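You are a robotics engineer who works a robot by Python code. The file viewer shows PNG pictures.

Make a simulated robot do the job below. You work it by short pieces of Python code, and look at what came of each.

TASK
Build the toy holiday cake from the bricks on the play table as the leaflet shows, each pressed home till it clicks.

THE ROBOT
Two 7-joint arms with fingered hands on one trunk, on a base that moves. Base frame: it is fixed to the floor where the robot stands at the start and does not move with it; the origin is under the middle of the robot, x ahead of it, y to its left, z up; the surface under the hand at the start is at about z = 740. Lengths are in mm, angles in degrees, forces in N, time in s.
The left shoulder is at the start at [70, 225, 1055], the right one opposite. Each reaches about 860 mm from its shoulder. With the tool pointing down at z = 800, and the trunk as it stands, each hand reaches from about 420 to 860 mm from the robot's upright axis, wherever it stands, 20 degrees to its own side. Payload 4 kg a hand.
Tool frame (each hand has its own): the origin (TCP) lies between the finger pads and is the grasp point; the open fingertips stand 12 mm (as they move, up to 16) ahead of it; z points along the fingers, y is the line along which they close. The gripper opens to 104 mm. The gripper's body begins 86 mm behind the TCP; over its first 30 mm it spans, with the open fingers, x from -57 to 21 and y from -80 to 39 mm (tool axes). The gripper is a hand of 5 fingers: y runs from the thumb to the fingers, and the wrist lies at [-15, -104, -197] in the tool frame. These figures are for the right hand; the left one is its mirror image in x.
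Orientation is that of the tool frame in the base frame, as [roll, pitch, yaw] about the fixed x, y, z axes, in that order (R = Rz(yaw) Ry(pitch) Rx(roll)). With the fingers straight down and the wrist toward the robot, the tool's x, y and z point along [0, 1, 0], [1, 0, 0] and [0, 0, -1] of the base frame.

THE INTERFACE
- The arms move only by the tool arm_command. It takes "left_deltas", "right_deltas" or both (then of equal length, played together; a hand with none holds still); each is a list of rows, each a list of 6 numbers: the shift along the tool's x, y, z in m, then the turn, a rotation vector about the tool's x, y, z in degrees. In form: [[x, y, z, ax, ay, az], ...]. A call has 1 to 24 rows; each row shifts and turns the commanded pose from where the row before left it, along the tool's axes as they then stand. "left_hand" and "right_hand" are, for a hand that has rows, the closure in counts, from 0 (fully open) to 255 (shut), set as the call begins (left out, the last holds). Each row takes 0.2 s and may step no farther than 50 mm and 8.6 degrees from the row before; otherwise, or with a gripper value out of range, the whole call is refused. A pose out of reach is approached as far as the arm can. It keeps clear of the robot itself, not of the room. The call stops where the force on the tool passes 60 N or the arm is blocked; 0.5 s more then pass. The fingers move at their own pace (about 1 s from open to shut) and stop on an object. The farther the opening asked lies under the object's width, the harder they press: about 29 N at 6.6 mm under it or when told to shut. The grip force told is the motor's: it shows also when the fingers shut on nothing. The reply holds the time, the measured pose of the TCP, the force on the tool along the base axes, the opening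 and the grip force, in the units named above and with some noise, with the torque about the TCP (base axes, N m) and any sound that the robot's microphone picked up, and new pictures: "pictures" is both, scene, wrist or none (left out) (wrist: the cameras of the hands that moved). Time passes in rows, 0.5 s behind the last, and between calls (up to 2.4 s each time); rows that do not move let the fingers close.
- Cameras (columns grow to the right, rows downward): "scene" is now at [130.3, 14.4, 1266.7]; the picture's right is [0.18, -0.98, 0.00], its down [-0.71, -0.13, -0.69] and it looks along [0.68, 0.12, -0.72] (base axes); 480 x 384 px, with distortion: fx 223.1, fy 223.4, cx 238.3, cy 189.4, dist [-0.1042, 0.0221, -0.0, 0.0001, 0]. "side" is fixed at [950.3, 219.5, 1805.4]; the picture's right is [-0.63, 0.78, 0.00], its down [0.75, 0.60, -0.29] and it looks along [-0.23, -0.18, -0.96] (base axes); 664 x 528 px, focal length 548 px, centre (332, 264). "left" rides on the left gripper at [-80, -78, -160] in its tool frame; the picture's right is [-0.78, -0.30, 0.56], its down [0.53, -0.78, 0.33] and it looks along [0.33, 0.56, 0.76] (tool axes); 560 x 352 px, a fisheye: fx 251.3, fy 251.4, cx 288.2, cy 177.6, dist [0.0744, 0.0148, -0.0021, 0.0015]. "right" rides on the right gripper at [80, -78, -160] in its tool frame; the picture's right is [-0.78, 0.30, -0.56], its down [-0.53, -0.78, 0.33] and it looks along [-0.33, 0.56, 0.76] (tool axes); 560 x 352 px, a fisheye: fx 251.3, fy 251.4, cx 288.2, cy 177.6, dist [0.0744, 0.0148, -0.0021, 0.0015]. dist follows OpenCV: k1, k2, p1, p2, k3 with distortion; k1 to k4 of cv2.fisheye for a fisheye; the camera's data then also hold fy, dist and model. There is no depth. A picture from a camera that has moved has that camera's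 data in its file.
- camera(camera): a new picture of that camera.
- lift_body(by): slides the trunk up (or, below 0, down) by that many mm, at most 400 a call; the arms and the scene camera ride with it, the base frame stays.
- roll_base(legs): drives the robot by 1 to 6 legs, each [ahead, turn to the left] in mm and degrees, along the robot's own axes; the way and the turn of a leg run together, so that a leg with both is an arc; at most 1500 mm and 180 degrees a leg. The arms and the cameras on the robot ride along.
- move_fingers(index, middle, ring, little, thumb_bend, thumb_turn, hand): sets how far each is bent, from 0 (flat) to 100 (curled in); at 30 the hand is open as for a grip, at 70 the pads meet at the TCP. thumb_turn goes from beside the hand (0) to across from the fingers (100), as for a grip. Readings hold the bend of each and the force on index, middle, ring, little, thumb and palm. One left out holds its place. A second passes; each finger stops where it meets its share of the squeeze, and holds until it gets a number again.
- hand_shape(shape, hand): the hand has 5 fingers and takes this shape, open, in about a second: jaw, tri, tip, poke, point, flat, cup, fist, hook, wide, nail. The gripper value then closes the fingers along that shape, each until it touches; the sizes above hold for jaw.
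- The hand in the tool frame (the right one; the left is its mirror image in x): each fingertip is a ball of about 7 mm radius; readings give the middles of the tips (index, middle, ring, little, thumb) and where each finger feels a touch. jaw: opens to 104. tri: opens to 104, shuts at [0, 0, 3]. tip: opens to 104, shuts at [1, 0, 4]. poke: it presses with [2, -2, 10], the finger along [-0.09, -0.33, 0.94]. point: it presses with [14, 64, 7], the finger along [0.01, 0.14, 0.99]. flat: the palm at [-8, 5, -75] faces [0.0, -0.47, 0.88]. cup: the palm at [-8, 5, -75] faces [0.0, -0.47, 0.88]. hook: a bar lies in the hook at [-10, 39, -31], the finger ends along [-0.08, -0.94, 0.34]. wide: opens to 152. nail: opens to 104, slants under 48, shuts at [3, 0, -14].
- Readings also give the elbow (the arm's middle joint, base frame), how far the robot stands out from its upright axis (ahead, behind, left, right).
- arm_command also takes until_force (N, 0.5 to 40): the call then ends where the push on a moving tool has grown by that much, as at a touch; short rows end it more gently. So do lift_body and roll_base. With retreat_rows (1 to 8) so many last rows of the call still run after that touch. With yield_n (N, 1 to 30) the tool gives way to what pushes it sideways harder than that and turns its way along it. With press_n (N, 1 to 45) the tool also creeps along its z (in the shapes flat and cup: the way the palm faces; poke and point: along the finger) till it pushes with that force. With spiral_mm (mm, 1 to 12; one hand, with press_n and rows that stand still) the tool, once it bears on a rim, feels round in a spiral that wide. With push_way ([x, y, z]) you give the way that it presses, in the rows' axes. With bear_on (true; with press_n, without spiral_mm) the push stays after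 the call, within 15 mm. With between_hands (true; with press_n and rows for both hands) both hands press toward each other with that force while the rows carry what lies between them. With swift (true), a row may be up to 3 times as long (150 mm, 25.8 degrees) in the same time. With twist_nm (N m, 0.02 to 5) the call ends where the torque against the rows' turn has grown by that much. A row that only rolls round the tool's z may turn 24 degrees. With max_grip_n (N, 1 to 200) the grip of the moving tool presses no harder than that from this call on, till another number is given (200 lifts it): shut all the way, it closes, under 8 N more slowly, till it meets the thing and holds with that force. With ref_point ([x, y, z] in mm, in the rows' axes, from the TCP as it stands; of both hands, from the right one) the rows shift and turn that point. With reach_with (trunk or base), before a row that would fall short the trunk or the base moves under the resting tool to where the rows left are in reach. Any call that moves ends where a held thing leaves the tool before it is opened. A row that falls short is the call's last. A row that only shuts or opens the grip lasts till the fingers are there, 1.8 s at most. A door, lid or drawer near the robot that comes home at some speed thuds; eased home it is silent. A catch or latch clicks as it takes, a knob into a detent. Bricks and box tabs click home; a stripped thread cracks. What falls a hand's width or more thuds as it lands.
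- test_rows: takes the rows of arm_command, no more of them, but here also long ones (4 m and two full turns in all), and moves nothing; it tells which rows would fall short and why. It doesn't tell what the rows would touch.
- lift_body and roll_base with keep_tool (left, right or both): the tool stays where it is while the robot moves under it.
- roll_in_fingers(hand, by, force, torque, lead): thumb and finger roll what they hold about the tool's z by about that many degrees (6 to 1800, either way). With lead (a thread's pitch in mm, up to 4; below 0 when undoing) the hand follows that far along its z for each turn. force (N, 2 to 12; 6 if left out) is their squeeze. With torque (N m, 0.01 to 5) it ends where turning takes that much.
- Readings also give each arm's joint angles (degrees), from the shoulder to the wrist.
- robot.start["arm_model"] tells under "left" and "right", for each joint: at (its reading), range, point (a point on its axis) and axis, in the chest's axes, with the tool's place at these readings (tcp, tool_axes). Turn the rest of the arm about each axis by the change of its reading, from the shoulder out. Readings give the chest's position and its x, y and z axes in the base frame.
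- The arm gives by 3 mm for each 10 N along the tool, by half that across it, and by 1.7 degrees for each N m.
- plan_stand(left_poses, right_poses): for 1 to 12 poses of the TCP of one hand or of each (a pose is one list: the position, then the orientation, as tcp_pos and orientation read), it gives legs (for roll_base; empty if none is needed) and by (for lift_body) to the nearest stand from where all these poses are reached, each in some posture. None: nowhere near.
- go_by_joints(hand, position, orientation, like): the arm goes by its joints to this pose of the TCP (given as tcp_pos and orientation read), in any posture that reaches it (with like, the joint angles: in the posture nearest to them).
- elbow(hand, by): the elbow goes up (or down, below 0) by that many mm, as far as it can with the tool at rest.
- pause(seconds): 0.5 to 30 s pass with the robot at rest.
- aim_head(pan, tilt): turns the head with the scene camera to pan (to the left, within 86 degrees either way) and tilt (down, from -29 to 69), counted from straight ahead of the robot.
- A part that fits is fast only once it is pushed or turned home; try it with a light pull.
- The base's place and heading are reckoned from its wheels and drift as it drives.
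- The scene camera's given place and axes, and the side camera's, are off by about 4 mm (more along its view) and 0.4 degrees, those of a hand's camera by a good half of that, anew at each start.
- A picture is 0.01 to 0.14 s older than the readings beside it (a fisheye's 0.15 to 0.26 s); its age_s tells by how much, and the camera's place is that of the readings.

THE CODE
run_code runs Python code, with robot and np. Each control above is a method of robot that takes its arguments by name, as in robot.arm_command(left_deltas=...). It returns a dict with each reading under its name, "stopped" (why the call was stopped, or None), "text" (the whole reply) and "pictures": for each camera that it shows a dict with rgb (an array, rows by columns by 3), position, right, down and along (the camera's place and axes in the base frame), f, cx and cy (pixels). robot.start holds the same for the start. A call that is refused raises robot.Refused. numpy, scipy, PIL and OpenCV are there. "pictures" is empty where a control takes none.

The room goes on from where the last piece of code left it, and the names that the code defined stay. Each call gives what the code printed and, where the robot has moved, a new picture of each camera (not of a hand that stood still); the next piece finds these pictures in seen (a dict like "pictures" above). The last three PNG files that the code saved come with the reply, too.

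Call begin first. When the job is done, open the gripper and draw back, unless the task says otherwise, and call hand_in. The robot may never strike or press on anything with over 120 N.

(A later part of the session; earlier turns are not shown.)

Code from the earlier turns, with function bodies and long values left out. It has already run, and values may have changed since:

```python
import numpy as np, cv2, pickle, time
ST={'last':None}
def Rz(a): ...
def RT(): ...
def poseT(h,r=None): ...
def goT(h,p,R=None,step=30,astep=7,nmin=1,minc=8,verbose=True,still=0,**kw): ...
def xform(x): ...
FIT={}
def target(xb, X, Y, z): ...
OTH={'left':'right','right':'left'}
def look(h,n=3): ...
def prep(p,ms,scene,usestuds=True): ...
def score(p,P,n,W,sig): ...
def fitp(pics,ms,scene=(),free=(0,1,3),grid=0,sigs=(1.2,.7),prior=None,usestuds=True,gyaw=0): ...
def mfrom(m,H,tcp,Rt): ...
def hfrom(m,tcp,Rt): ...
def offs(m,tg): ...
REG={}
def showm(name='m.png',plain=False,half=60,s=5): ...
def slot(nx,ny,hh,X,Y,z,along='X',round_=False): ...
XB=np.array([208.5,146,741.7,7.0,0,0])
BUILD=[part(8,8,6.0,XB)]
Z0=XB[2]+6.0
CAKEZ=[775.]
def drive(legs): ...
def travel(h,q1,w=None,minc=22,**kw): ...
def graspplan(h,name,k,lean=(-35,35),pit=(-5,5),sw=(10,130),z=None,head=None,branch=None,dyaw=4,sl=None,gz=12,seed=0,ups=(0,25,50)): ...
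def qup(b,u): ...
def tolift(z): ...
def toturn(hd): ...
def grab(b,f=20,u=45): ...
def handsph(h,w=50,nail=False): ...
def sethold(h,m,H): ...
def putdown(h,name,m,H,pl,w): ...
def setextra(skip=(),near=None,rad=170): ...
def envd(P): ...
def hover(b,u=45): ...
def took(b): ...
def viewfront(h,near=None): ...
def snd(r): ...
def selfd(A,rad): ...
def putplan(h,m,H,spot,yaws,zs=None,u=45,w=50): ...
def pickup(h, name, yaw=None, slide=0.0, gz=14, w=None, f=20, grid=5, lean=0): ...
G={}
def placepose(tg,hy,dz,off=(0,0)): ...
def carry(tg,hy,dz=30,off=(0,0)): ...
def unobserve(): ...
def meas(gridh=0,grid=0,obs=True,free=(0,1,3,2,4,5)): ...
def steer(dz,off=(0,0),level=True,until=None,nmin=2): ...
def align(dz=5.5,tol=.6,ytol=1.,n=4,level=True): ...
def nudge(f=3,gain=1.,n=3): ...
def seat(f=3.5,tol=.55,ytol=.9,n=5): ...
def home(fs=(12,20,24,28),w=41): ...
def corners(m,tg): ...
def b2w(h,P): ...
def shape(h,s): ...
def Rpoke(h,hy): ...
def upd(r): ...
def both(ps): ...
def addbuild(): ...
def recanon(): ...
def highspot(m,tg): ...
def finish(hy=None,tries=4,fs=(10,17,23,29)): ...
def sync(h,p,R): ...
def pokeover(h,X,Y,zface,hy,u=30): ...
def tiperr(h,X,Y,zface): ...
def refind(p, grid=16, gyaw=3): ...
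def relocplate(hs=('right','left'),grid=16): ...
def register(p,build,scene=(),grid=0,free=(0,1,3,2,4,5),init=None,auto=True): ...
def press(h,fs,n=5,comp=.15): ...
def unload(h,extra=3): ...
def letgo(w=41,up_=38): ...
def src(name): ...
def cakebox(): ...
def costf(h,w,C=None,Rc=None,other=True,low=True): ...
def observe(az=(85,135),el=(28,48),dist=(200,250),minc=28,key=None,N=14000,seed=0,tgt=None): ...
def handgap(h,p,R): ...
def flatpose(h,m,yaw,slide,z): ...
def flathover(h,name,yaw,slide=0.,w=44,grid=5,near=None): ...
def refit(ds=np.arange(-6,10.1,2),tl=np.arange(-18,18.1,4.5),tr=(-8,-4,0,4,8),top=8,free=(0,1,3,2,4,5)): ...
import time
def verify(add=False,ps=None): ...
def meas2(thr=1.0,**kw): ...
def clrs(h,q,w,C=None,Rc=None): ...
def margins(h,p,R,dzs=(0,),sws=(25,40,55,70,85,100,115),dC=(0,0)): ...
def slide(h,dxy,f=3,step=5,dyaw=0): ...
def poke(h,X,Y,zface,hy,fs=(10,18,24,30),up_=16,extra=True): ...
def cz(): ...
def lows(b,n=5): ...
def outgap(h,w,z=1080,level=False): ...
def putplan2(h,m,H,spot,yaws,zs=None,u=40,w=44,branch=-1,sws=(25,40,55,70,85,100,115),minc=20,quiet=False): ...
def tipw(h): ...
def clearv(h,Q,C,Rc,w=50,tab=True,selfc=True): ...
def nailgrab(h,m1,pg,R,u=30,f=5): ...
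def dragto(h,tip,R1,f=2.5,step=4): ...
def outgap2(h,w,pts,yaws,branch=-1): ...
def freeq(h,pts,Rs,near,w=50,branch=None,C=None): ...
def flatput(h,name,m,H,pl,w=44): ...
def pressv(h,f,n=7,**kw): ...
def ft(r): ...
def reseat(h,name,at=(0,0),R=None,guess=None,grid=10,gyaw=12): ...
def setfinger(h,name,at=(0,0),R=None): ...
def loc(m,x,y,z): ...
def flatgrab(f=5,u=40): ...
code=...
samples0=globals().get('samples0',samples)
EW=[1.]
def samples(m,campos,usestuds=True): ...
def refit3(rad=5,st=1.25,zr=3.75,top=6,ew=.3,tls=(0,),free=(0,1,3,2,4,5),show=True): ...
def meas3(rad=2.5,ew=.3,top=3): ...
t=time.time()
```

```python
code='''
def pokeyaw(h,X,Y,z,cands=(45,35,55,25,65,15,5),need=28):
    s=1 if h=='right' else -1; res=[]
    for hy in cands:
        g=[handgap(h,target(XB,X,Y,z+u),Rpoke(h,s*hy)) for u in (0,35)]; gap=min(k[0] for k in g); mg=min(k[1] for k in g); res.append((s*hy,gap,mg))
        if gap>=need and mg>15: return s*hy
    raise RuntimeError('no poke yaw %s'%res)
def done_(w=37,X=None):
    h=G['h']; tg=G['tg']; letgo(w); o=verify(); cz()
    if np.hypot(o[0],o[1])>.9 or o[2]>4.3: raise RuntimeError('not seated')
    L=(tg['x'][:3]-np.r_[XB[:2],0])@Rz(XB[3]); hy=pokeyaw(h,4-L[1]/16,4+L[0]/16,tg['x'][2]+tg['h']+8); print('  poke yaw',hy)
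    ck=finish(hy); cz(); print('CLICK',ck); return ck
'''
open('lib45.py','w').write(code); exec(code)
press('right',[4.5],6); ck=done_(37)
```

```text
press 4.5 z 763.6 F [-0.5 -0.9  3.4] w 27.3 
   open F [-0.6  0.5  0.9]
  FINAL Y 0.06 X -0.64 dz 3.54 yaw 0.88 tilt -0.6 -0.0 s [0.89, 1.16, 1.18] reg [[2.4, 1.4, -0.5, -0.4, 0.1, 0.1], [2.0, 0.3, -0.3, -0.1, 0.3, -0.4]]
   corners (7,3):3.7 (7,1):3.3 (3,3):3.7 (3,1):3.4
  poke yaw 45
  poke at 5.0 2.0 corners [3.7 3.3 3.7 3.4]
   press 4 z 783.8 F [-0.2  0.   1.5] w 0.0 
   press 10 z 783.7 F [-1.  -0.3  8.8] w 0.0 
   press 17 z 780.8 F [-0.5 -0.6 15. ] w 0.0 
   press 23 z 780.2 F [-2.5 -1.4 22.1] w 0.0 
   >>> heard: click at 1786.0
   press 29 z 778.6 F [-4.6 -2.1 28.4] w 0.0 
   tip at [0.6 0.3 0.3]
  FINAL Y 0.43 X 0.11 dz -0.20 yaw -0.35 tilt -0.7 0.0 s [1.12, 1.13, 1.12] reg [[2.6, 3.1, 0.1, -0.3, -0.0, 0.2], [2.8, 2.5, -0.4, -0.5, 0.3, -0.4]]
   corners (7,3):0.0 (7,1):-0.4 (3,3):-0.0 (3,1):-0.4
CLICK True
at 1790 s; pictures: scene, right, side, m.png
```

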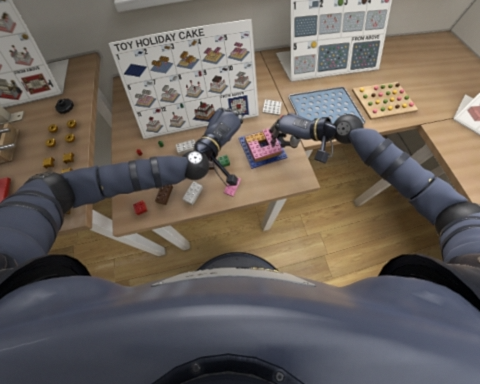

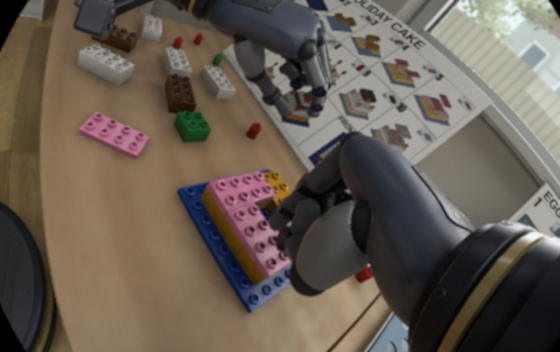

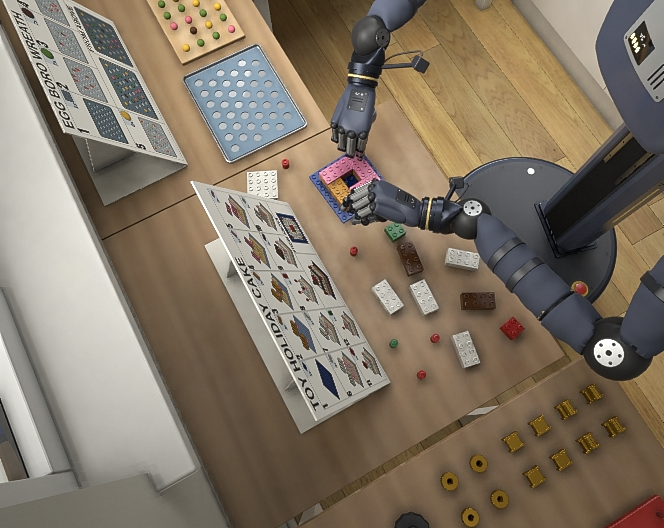

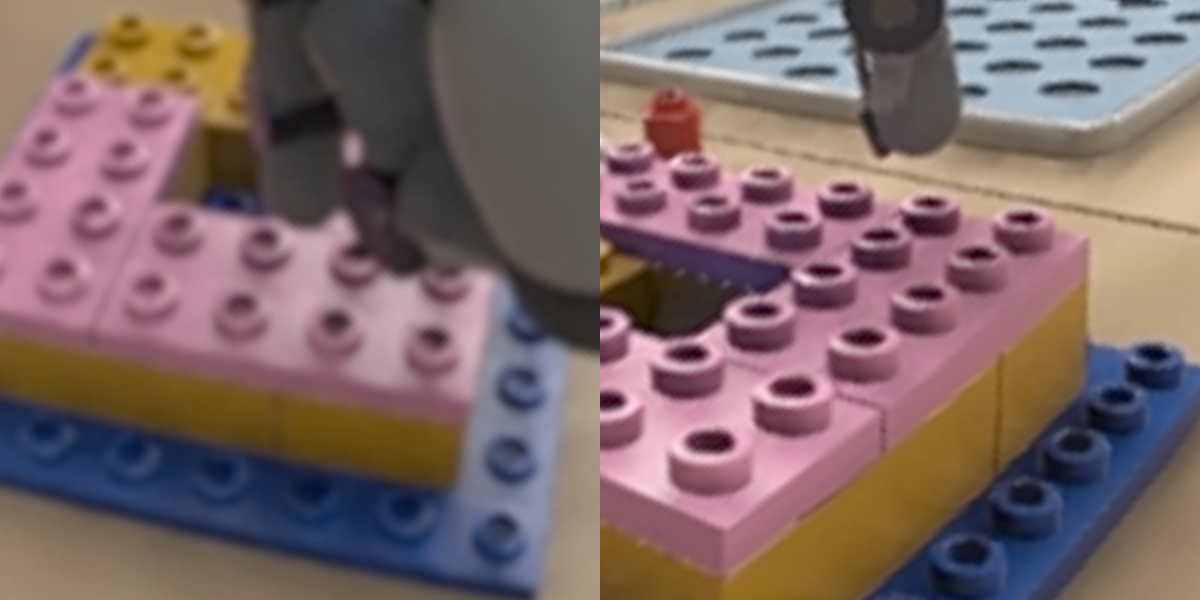

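```python
addbuild(); p=poseT('right')[0]; goT('right',[p[0],p[1],850],verbose=False); unobserve()
flathover('right','pk2',54,slide=-13); flatgrab()
```

```text
plate now [182.2 135.7   5.4]
  path 8 clr [32, 61, 61, 65, 71, 88, 113]
  real clr [71, 61, 60, 68, 142]
l T [ 169.9  520.9 1079.6] yaw -25.0 tilt [-0.2  0.2] F [0.7 0.2 0.1] w 20.2 gf 0.1 q [ 65  78 -44 133  76 -82  42] clr 142 lkit 6 stop None []
  path 4 clr [47, 44, 27]
  real clr [47, 47, 27]
r T [ 79.8 262.3 777.3] yaw 53.9 tilt [0.1 0.1] F [ 0.8  0.9 -0.2] w 44.0 gf 0.1 q [ 35  29 -65 108  46 -59  -3] clr 103 table 50 stop None []
  part [ 68.  267.9 741.7 -37.1] moved [-0.  -2.2 -1.1] s 0.91 [357]
  grasp clr (58.1, 'table', 58) 42
   press 3 z 733.0 F [0.  0.  0.3] w 43.9 
  tips [[1.7, 28.6, -14.5], [2.2, -29.8, -14.7]]
r T [ 81.1 261.3 732.5] yaw 52.9 tilt [-0.3 -0.3] F [0.4 0.4 2.8] w 29.4 gf 4.0 q [ 31  28 -66 102  43 -53  -5] clr 57 table 50 stop None []
  tips [[2.4, 15.3, -14.5], [0.5, -28.9, -15.0]] [3.1, 0.0, 0.0, 0.0, 1.8, 0.0]
r T [ 80.8 260.6 772.2] yaw 52.9 tilt [0.1 0.3] F [0.  0.2 0.5] w 25.3 gf 4.6 q [ 34  29 -65 107  45 -59  -3] clr 96 table 58 stop None []
[5.6, 0.0, 0.0, 0.0, 5.8, 0.0]
  part [ 66.4 265.8 777.9 -35.4] moved [-0.1  0.5  1.7] s 0.75 [271]
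  H [14.6 -4.7 -5.8]
at 1810 s; pictures: scene, right, left, side, p.png, h.png
```

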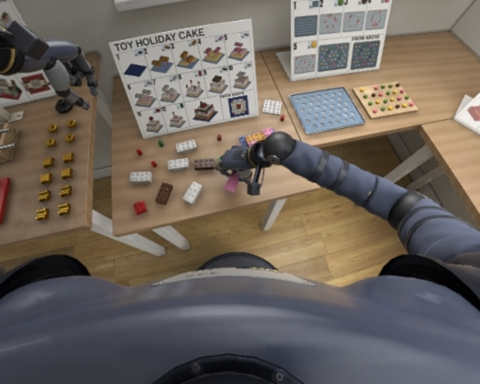

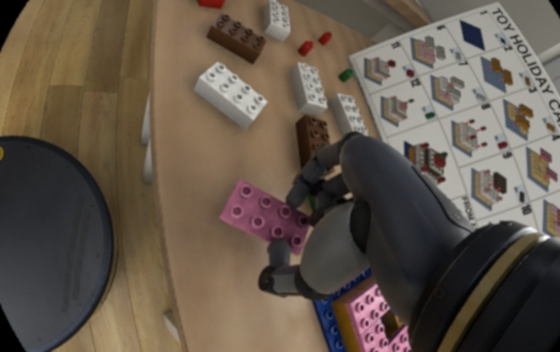

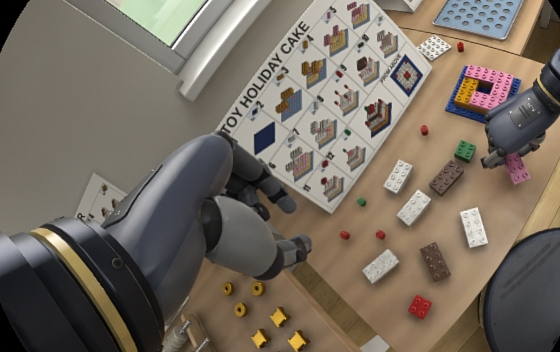

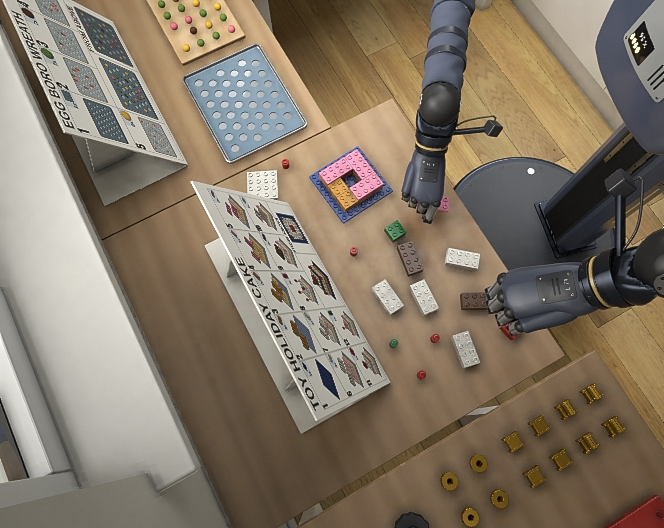

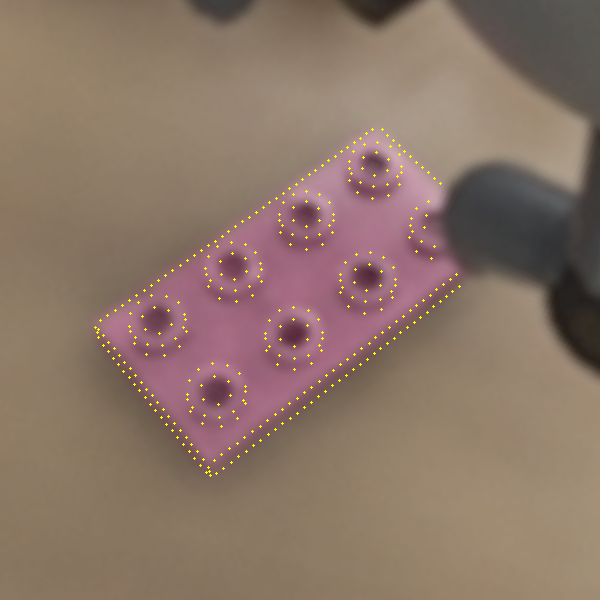

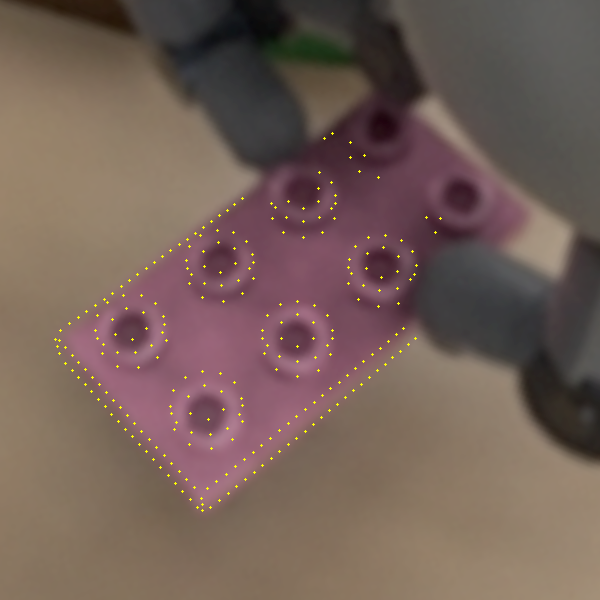

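```python
tgP4=slot(4,2,6.4,3,6,Z0+19.2,'X'); off=(-1.5,1.5); carry(tgP4,6,dz=32,off=off); observe(az=(65,110),el=(20,42),N=30000); meas(grid=2.5); refit(); refit3(rad=2.5,zr=2.5,top=3); cz()
```

```text
path 4 clr [46, 48, 31]
  real clr [48, 49, 31]
r T [220.3 143.5 809.3] yaw 3.6 tilt [-0.4 -0.2] F [ 0.2  0.4 -0.7] w 25.8 gf 5.1 q [ 43  26 -59  94  27 -67  39] clr 87 leaf 56 stop None []
r T [219.1 140.  792.8] yaw 3.7 tilt [-0.4 -0.3] F [ 0.3 -0.1  0.4] w 25.8 gf 4.7 q [ 42  26 -59  93  26 -65  38] clr 79 leaf 56 stop None []
  obs c 41 [ 38.  30. -58.  88.  32. -19.  -9.] [301. 233. 834.] az/el [110.  34.] 222 los 1.00
  path 8 clr [111, 85, 67, 60, 61, 56, 30]
  real clr [87, 66, 61, 71, 54, 28]
l T [301.6 234.1 834.1] yaw -76.9 tilt [-31.3  23. ] F [-0.3 -0.1  0.6] w 20.2 gf 0.1 q [ 38  30 -59  88  31 -18  -7] clr 44 lstuff 6 stop None []
  reg [([-0.2, 1.1, -0.7, -0.2, 0.0, 0.0], np.float64(0.9), 1861), ([-0.4, -0.5, 0.9, 0.1, 0.2, -0.1], np.float64(1.28), 2017)] held [-3.5  1.1 -0.   3.4 -3.1 -0.8] 0.74 [273, 339]
  OFF Y -2.16 X -0.62 dz 34.22 yaw 3.53 tilt 0.7 -3.2
   [((6.0, -9.0, 8), 1.03), ((4.0, -9.0, 4), 1.03), ((4.0, -9.0, 8), 1.03), ((6.0, -9.0, 4), 1.03), ((6.0, -9.0, 4), 1.03), ((6.0, -9.0, 8), 1.03), ((4.0, -9.0, 8), 1.03), ((8.0, -4.5, 4), 1.0)]
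  OFF Y 0.41 X 1.39 dz 30.36 yaw 0.25 tilt 4.2 -9.1 H [13.7 -5.5 -1.9]
   [([0.0, 0.0, -0.0], 1.03), ([0.0, 0.0, 0.0], 1.04), ([0.0, 0.0, 0.0], 1.04)]
  OFF Y 0.46 X 1.36 dz 30.38 yaw 0.26 tilt 4.1 -9.1 H [13.7 -5.5 -1.9]
   corners (1,5):24.2 (1,7):26.5 (5,5):34.3 (5,7):36.6
at 1821 s; pictures: scene, right, left, side, m.png
```

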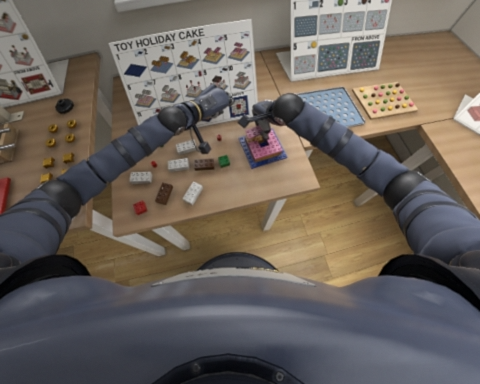

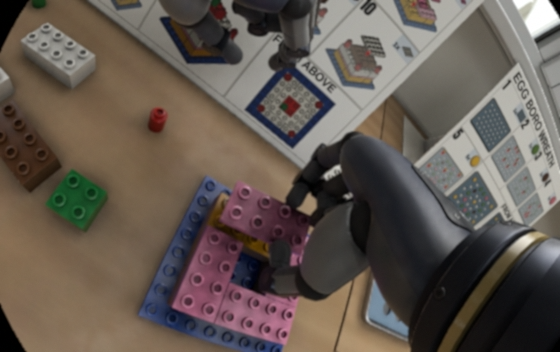

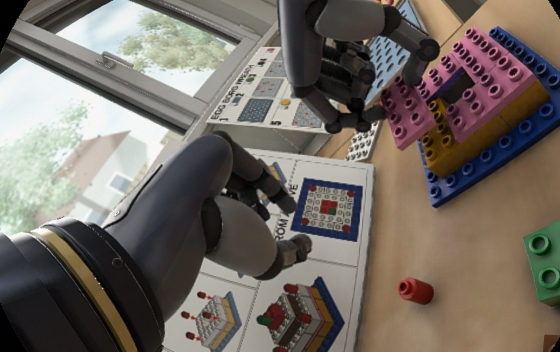

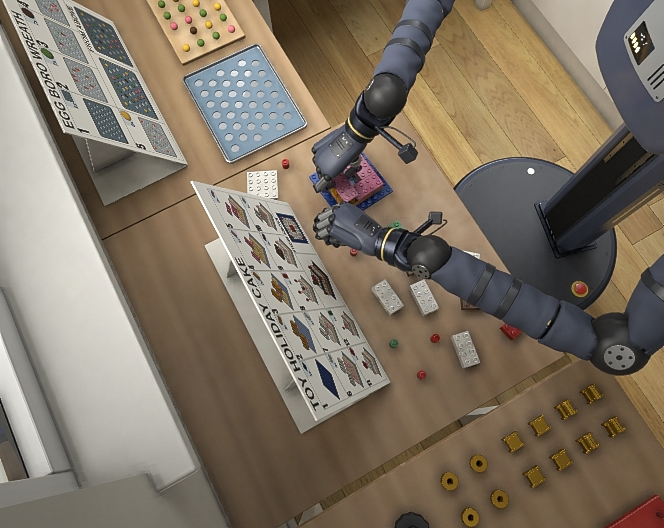

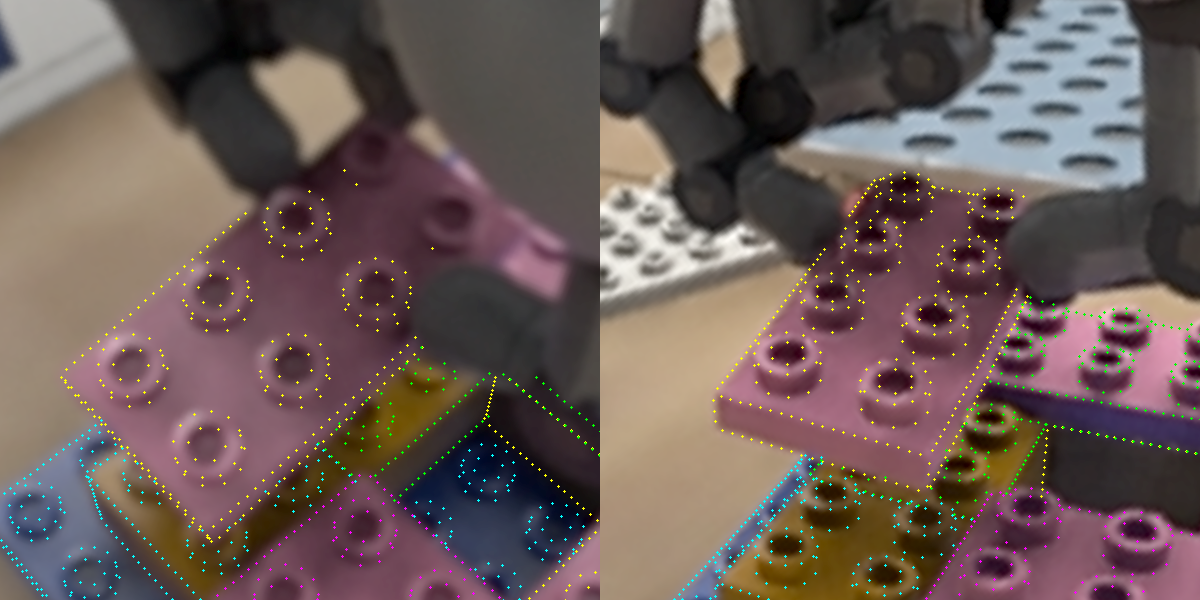

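```python
steer(20,off); meas3(); steer(12,off); meas3(); cz(); r=steer(5.3,(-1.3,1.3),until=2); meas3(); cz()
```

```text
reg [([1.1, -0.1, -0.5, -0.6], 0.94), ([-0.5, -0.7, 0.8, 0.0], 1.32)]
   [([1.7, -0.3, -0.0], 1.14), ([1.5, -0.3, -0.0], 1.14), ([1.6, -0.3, -0.1], 1.14)]
  OFF Y 1.55 X -2.31 dz 18.85 yaw 0.39 tilt -0.0 -0.5 H [13.4 -3.8 -2.1]
  reg [([0.3, 0.3, -0.6, -0.8], 0.96), ([-0.4, -0.6, 0.9, 0.1], 1.33)]
   [([-1.7, -0.0, 1.5], 1.16), ([-1.7, -0.1, 1.5], 1.16), ([-1.8, -0.2, -2.8], 0.86)]
  OFF Y 0.25 X -0.40 dz 11.88 yaw -0.38 tilt -0.3 -0.3 H [13.7 -5.6 -3.5]
   corners (1,5):11.8 (1,7):11.6 (5,5):12.1 (5,7):12.0
  reg [([1.2, 1.1, 0.5, -0.7], 1.0), ([-0.5, -0.6, 0.9, 0.1], 1.36)]
   [([1.7, 1.1, -0.1], 1.09), ([2.0, 0.8, -0.3], 1.1), ([1.8, 0.9, -0.3], 1.1)]
  OFF Y 2.04 X -0.47 dz 5.64 yaw 1.13 tilt 1.2 -0.2 H [14.3 -3.5 -3.2]
   corners (1,5):5.2 (1,7):5.9 (5,5):5.4 (5,7):6.1
at 1827 s; pictures: scene, right, side, m.png
```

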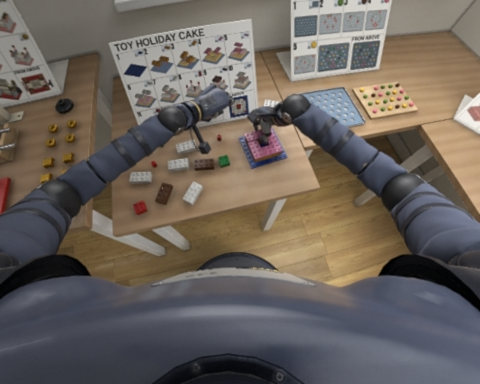

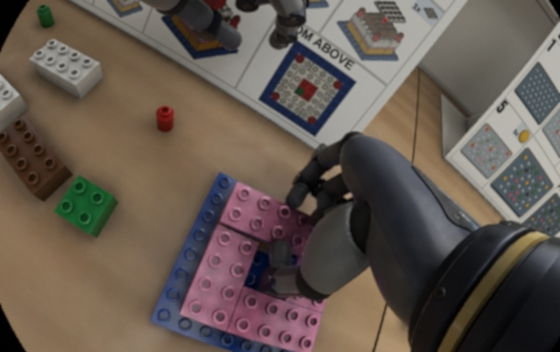

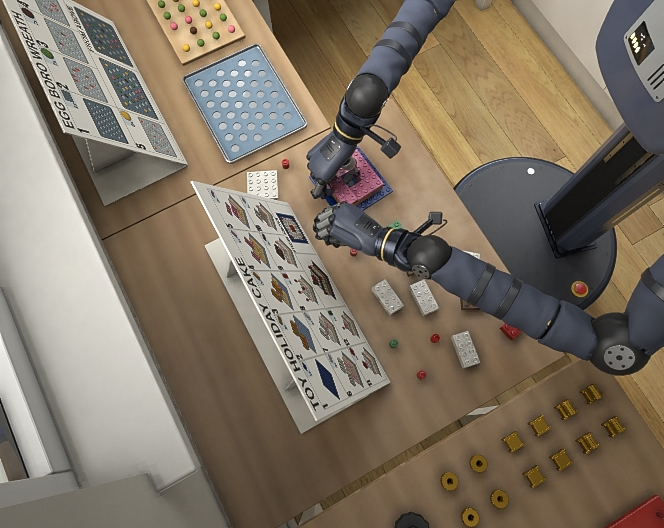

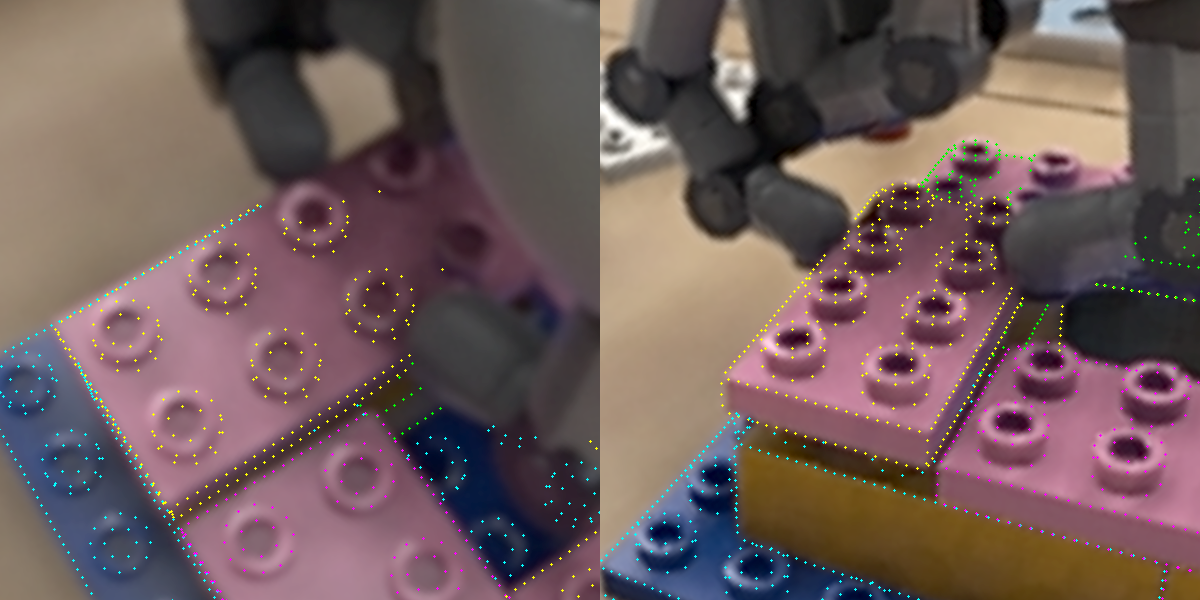

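```python
steer(4.9,(-.1,0),level=False,until=2); press('right',[2.5],7); meas3(); cz(); print(ST['last']['right_finger forces'],ST['last'].get('right_touch'))
```

```text
press 2.5 z 763.6 F [-0.3 -0.   1.6] w 25.9 
  reg [([0.2, -0.5, -0.2, -0.3], 0.96), ([-0.9, -0.3, 0.8, 0.4], 1.37)]
   [([-1.4, -1.7, 1.3], 1.15), ([-1.4, -1.7, 1.3], 1.15), ([-1.5, -1.8, -3.3], 0.82)]
  OFF Y 0.01 X -0.36 dz 3.84 yaw 0.12 tilt 0.9 1.0 H [12.9 -5.1 -4.7]
   corners (1,5):4.1 (1,7):4.6 (5,5):3.0 (5,7):3.5
[6.2, 0.0, 0.0, 0.1, 7.0, 0.1] [[-2.1, 11.5, -8.2], None, None, None, [-1.9, -20.4, -8.0]]
at 1830 s; pictures: scene, side, m.png
```

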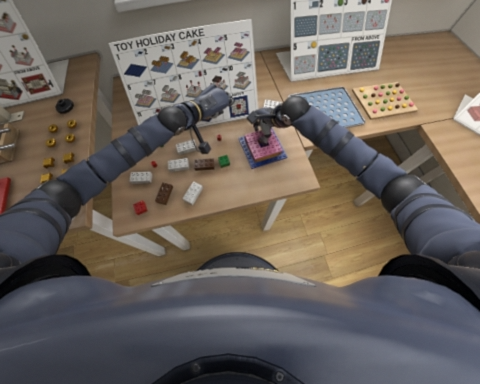

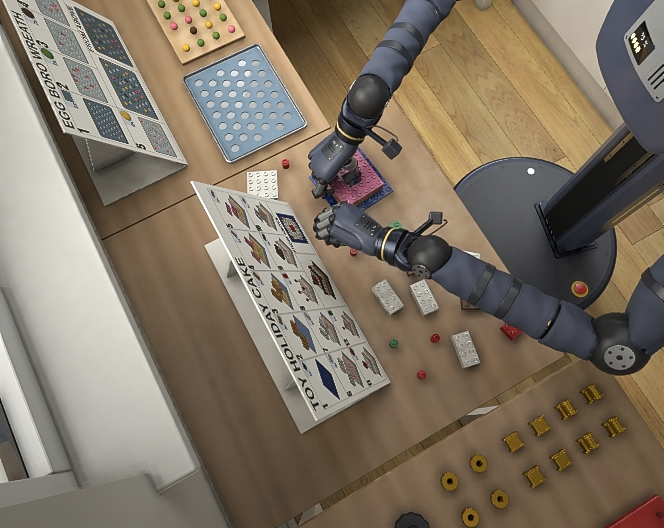

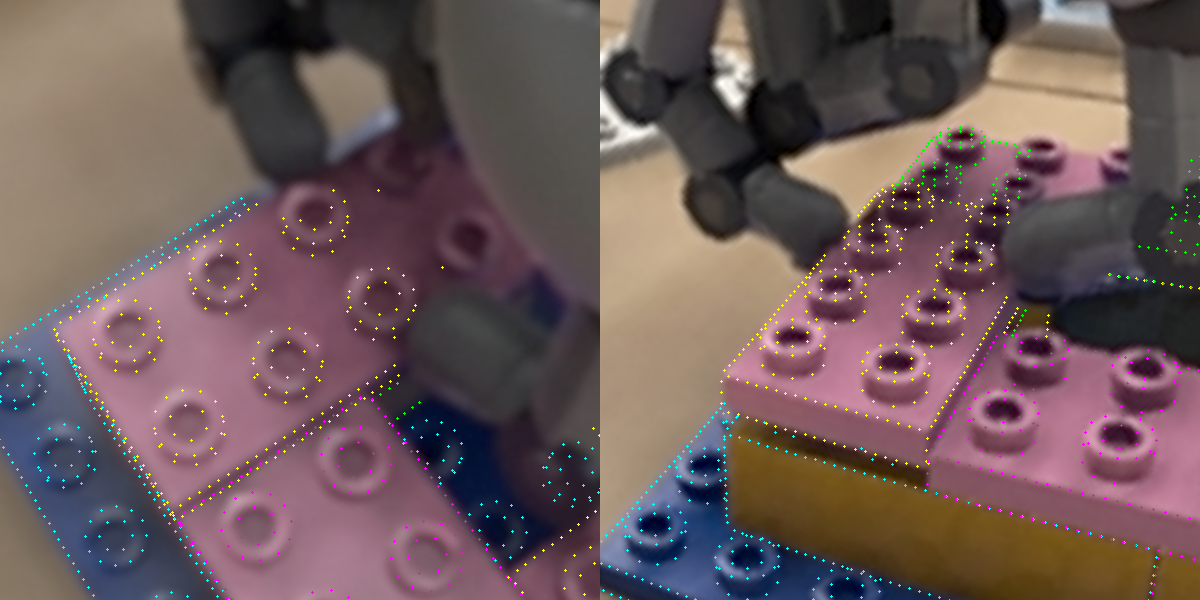

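```python
press('right',[4],6); ck=done_(35)
```

```text
press 4 z 763.5 F [-0.5 -0.2  3.9] w 26.0 
   open F [-0.9 -0.2  0.8]
  FINAL Y -0.12 X -0.39 dz 3.67 yaw 0.14 tilt -0.6 -1.1 s [0.93, 1.22, 1.22] reg [[2.1, 2.7, 0.4, -0.9, -0.1, 0.1], [-0.4, 1.5, 0.8, -0.3, 0.3, -0.2]]
   corners (5,7):3.2 (5,5):2.9 (1,7):4.5 (1,5):4.1
  poke yaw 45
  poke at 3.0 6.0 corners [3.2 2.9 4.5 4.1]
   press 4 z 784.1 F [-0.  -0.3  1.5] w 0.0 
   press 10 z 784.4 F [ 0.  -0.2  8.3] w 0.0 
   press 17 z 783.4 F [ 2.6  1.  15.6] w 0.0 
   >>> heard: click at 1850.1
   press 23 z 780.7 F [ 1.1  1.3 20. ] w 0.0 
   tip at [-2.2 -1.3  1.6]
  FINAL Y -0.14 X -0.49 dz 0.16 yaw 0.69 tilt -0.6 -0.3 s [1.12, 1.12, 1.12] reg [[-2.5, 2.3, 0.4, -0.6, -0.1, 0.1], [-3.6, 0.5, 0.7, -0.3, 0.3, -0.2]]
   corners (5,7):0.1 (5,5):-0.2 (1,7):0.5 (1,5):0.2
CLICK True
at 1854 s; pictures: scene, right, side, m.png
```

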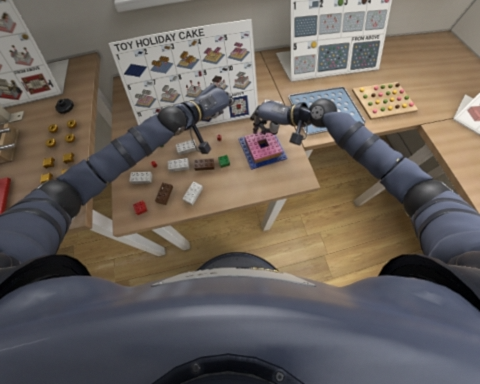

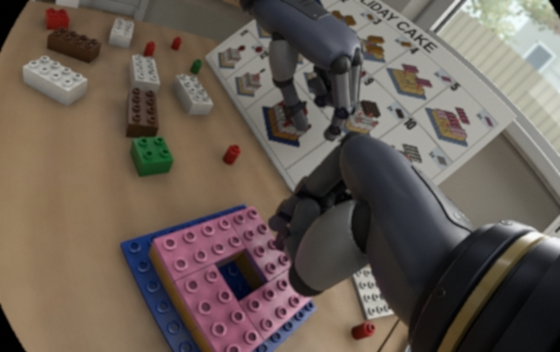

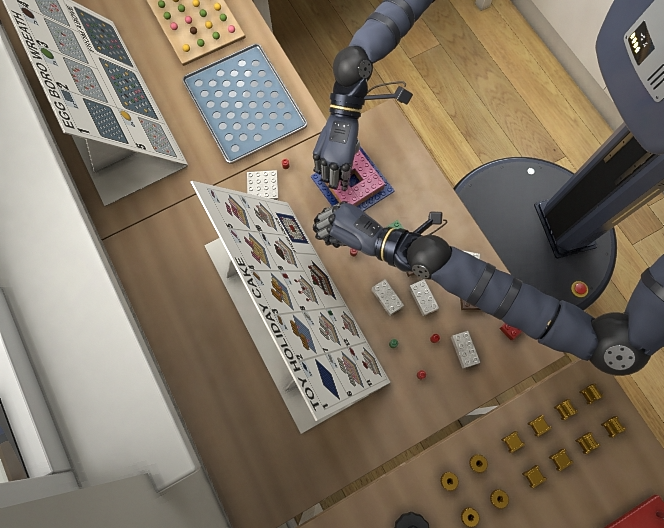

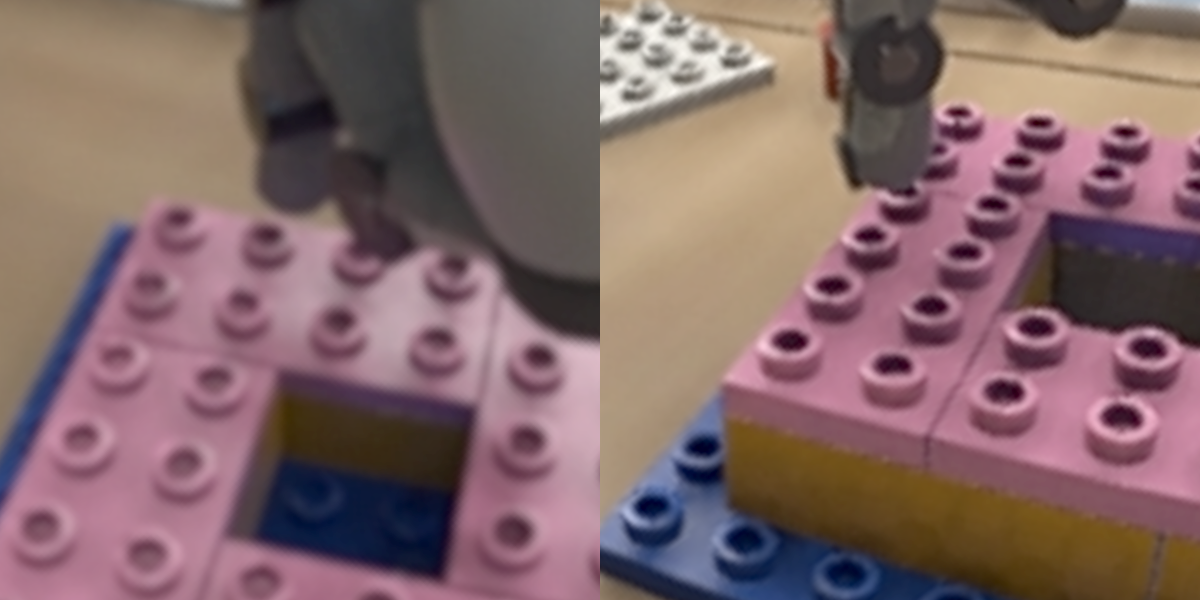

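```python
code='''
def nudge(f=3,gain=1.,n=3,yg=.55):
    h=G['h']; o=G['o']; p,R=poseT(h); d=R.T@(Rz(XB[3])@np.array([-o[0],-o[1],0]))*gain; rv=R.T@np.array([0,0,-o[3]*yg])*(abs(o[3])>.6)
    c=R.T@(G['mm']['x'][:3]-G['ps'][0]['tcp']); d=d-np.cross(np.radians(rv),c)
    rows=[[float(x) for x in np.r_[d/n/1000,rv/n]]]*n+[[0.]*6]*2
    r=upd(robot.arm_command(**{h+'_deltas':rows},press_n=f)); print('   nudge F',np.round(RT().T@np.array(r[h+'_wrist_force']),1),snd(r),r['stopped'])
def seat(f=3.,tol=.6,ytol=1.,n=4):
    h=G['h']; press(h,[f],7); o=meas3()
    for i in range(n+1):
        if np.hypot(o[0],o[1])<tol and abs(o[3])<ytol and o[2]<4.6: return True
        if np.hypot(o[0],o[1])>3.5 or o[2]>5.5 or i==n: return False
        nudge(f); o=meas3()
def clearup(z=None):
    h=G['h']; addbuild(); p=poseT(h)[0]; goT(h,[p[0],p[1],z or CAKEZ[0]+70],verbose=False); unobserve(); shape(h,'tip')
'''
open('lib46.py','w').write(code); exec(code)
clearup(); pickup('right','w3',yaw=50,slide=0,gz=14,w=46); print(G['H'][1])
tgA=slot(4,2,19.2,3,2,Z0+25.6,'X'); carry(tgA,6,dz=26); observe(az=(70,135),el=(22,45),N=30000); meas(grid=2.5); refit3(top=4); cz()
```

```text
plate now [179.1 137.1   4.9]
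  path 8 clr [9, 54, 61, 61, 67, 86, 111]
  real clr [54, 72, 60, 62, 81, 137]
l T [ 170.4  520.1 1079.6] yaw -25.0 tilt [-0.4  0. ] F [-0.3  0.1 -0.3] w 20.2 gf 0.1 q [ 63  77 -42 133  75 -82  42] clr 137 lkit 6 stop None []
  path 10 clr [45, 44, 44, 48, 44, 44, 44, 48, 33]
  real clr [46, 45, 51, 49, 44, 44, 48, 53, 32]
r T [ 70.5 389.8 801.2] yaw 49.5 tilt [0.1 0.1] F [ 0.4  0.4 -0.2] w 46.1 gf 0.0 q [ 34   9 -69 105  28 -70  13] clr 108 table 58 stop None []
  part [ 71.2 392.6 741.7 -40.9] moved [ 1.   3.  -0.6] s 1.03 [371]
  grasp clr (45.0, 'parts', 56)
r T [ 73.3 392.7 758.3] yaw 49.2 tilt [ 0.  -0.1] F [-0.1 -0.   0. ] w 26.7 gf 20.2 q [ 31   9 -71  99  26 -64  12] clr 64 table 58 stop None []
  tips [[0.4, 20.0, 3.2], [-0.2, -20.3, 2.5]] [18.3, 0.0, 0.0, 0.0, 18.2, 0.0]
  part [ 73.3 396.7 780.  -41.7] moved [ 2.2  2.1 -0.7] s 0.82 [225]
[ 1.25  1.57 16.6 ]
  path 5 clr [54, 54, 46, 36]
  real clr [55, 58, 49, 36]
r T [146.1 149.5 831.5] yaw 5.9 tilt [0.2 0.1] F [ 0.4  0.5 -0.7] w 26.4 gf 19.8 q [ 36  33 -55 112  25 -75  40] clr 108 parts 66 stop None []
r T [143.4 148.9 817.3] yaw 6.0 tilt [-0.2 -0.2] F [ 0.7 -0.4  0.1] w 27.5 gf 20.1 q [ 34  33 -56 111  23 -72  40] clr 116 table 59 stop None []
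  obs c 46 [ 68.  25. -98.  69.   3.  17.  43.] [293. 171. 845.] az/el [86. 36.] 215 los 1.00
  path 9 clr [116, 102, 97, 76, 55, 48, 46, 41]
   step 7 [] F 1.5 [ 1.  0. -2.  0.  9.  0. -8.] dz chest -2
  real clr [77, 53, 48, 47, 40]
l T [293.3 171.6 844.7] yaw -101.3 tilt [-33.3  23.3] F [-0.4  0.8 -0.5] w 20.2 gf 0.0 q [ 68  25 -99  69   4  16  42] clr 55 leaf 50 stop None []
  reg [([0.3, -0.1, -0.5, -0.3, 0.0, 0.1], np.float64(0.98), 1469), ([-0.0, -1.0, -0.9, 0.3, 0.1, -0.0], np.float64(1.32), 2106)] held [-0.7  0.5  0.2  0.7  1.4  1. ] 1.08 [228, 372]
  OFF Y -2.86 X -0.66 dz 26.98 yaw 1.16 tilt -0.6 1.3
   [([0.1, 0.2, -0.0], 1.08), ([0.0, 0.2, 0.0], 1.08), ([0.0, 0.2, 0.0], 1.08), ([0.0, 0.3, 0.1], 1.08)]
  OFF Y -2.77 X -0.85 dz 26.97 yaw 1.23 tilt -0.6 1.5 H [ 2.5  0.7 16.4]
   corners (1,1):28.0 (1,3):27.6 (5,1):26.3 (5,3):26.0
at 1891 s; pictures: scene, right, left, side, p.png, h.png, m.png
```

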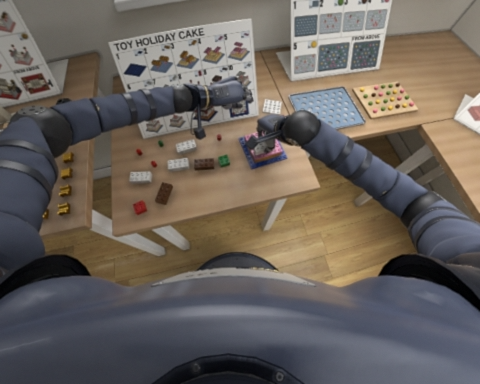

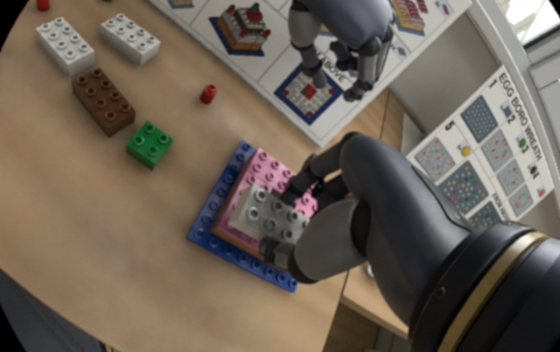

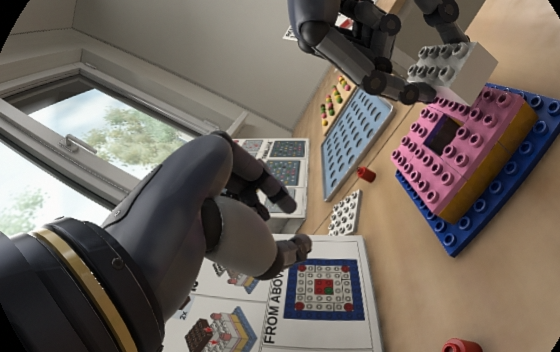

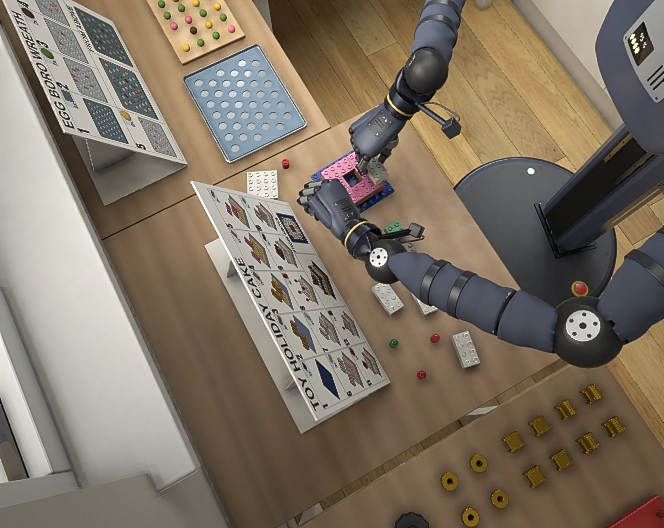

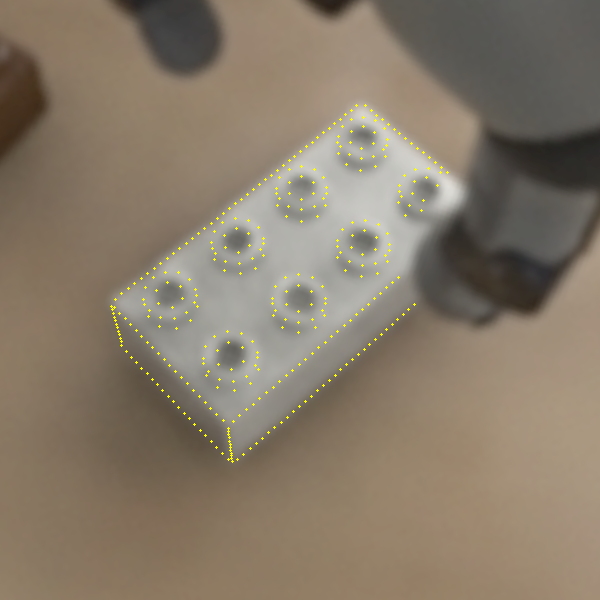

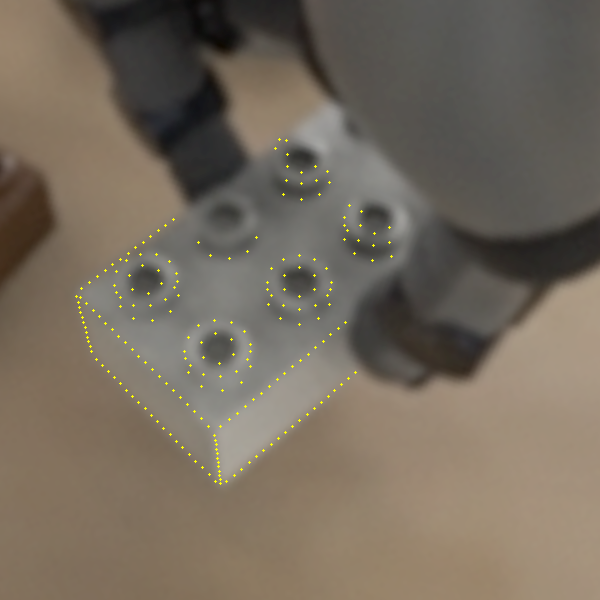

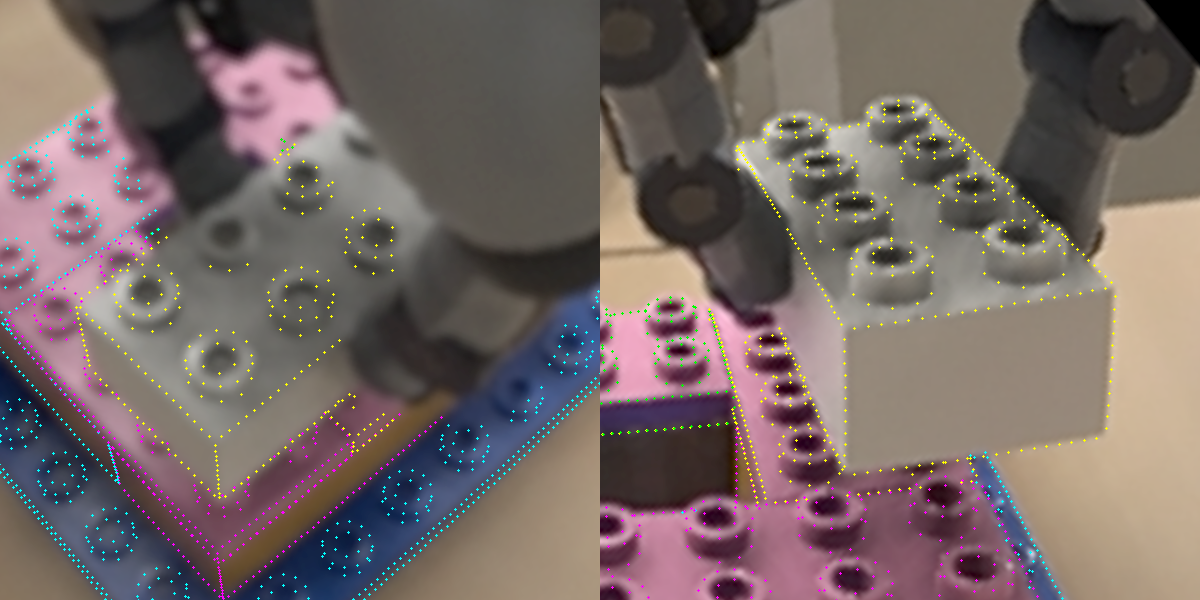

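```python
steer(12); meas3(); steer(6.5,until=3); meas3(); o=G['o']
if np.hypot(o[0],o[1])>.8 or abs(o[3])>1.2: steer(5.8,level=False,until=3); meas3()
ok=seat(); print(ok); cz()
```

```text
reg [([1.6, 0.4, -0.7, -0.2], 1.0), ([0.0, -1.1, -0.9, 0.3], 1.33)]
   [([1.7, -0.0, -0.7], 1.09), ([1.7, 0.1, -0.6], 1.09), ([1.7, 0.1, -0.6], 1.09)]
  OFF Y 1.11 X -0.76 dz 13.09 yaw -0.74 tilt 0.3 -0.3 H [ 2.3  2.4 17.1]
  reg [([0.3, 0.5, -1.0, -0.2], 0.99), ([-0.0, -1.2, -0.9, 0.3], 1.34)]
   [([-1.1, 0.2, -0.2], 1.11), ([-1.1, 0.2, -0.2], 1.12), ([-1.1, 0.3, -0.1], 1.11)]
  OFF Y 0.09 X 0.81 dz 5.63 yaw 0.10 tilt 0.2 0.6 H [ 2.6  1.3 17.2]
  reg [([1.3, 0.0, -0.2, -0.4], 0.97), ([-0.0, -1.1, -0.9, 0.3], 1.36)]
   [([0.5, -0.3, 1.3], 1.12), ([0.5, -0.4, 1.2], 1.11), ([0.6, -0.3, 1.3], 1.12)]
  OFF Y -1.19 X 0.32 dz 5.52 yaw -0.13 tilt 0.0 0.5 H [ 2.2  1.9 15.9]
   press 3.0 z 794.0 F [-0.  -0.2  2.2] w 27.2 
  reg [([0.3, 0.6, -0.5, -0.1], 0.98), ([-0.1, -1.1, -0.9, 0.3], 1.35)]
   [([-2.3, -0.0, -1.1], 1.05), ([-2.2, 0.1, -1.1], 1.05), ([-2.2, -0.0, -1.1], 1.05)]
  OFF Y -1.18 X 0.44 dz 4.02 yaw -0.06 tilt 0.1 0.2 H [ 2.5 -0.4 17. ]
   nudge F [-1.3 -0.1  2.5] [] None
  reg [([0.8, -0.2, -0.5, -0.3], 0.99), ([0.0, -0.9, -0.9, 0.3], 1.34)]
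   [([1.5, 0.6, 1.2], 1.14), ([1.6, 0.6, 1.3], 1.14), ([1.6, 0.6, 1.2], 1.14)]
  OFF Y -0.06 X -0.30 dz 4.16 yaw -2.38 tilt 0.3 -0.9 H [ 2.9  1.2 15.8]
   nudge F [-0.5 -0.5  2.2] [] None
  reg [([-0.9, 0.6, -1.2, -0.7], 0.98), ([-0.6, -1.0, -0.9, -0.3], 1.35)]
   [([-1.4, -0.4, -1.9], 1.1), ([-1.3, -0.5, -1.9], 1.1), ([-1.3, -0.6, -1.9], 1.1)]
  OFF Y 0.48 X -0.08 dz 3.49 yaw -0.05 tilt 0.1 0.1 H [ 2.6 -0.3 17.7]
True
   corners (1,1):3.5 (1,3):3.6 (5,1):3.4 (5,3):3.4
at 1904 s; pictures: scene, right, side, m.png
```

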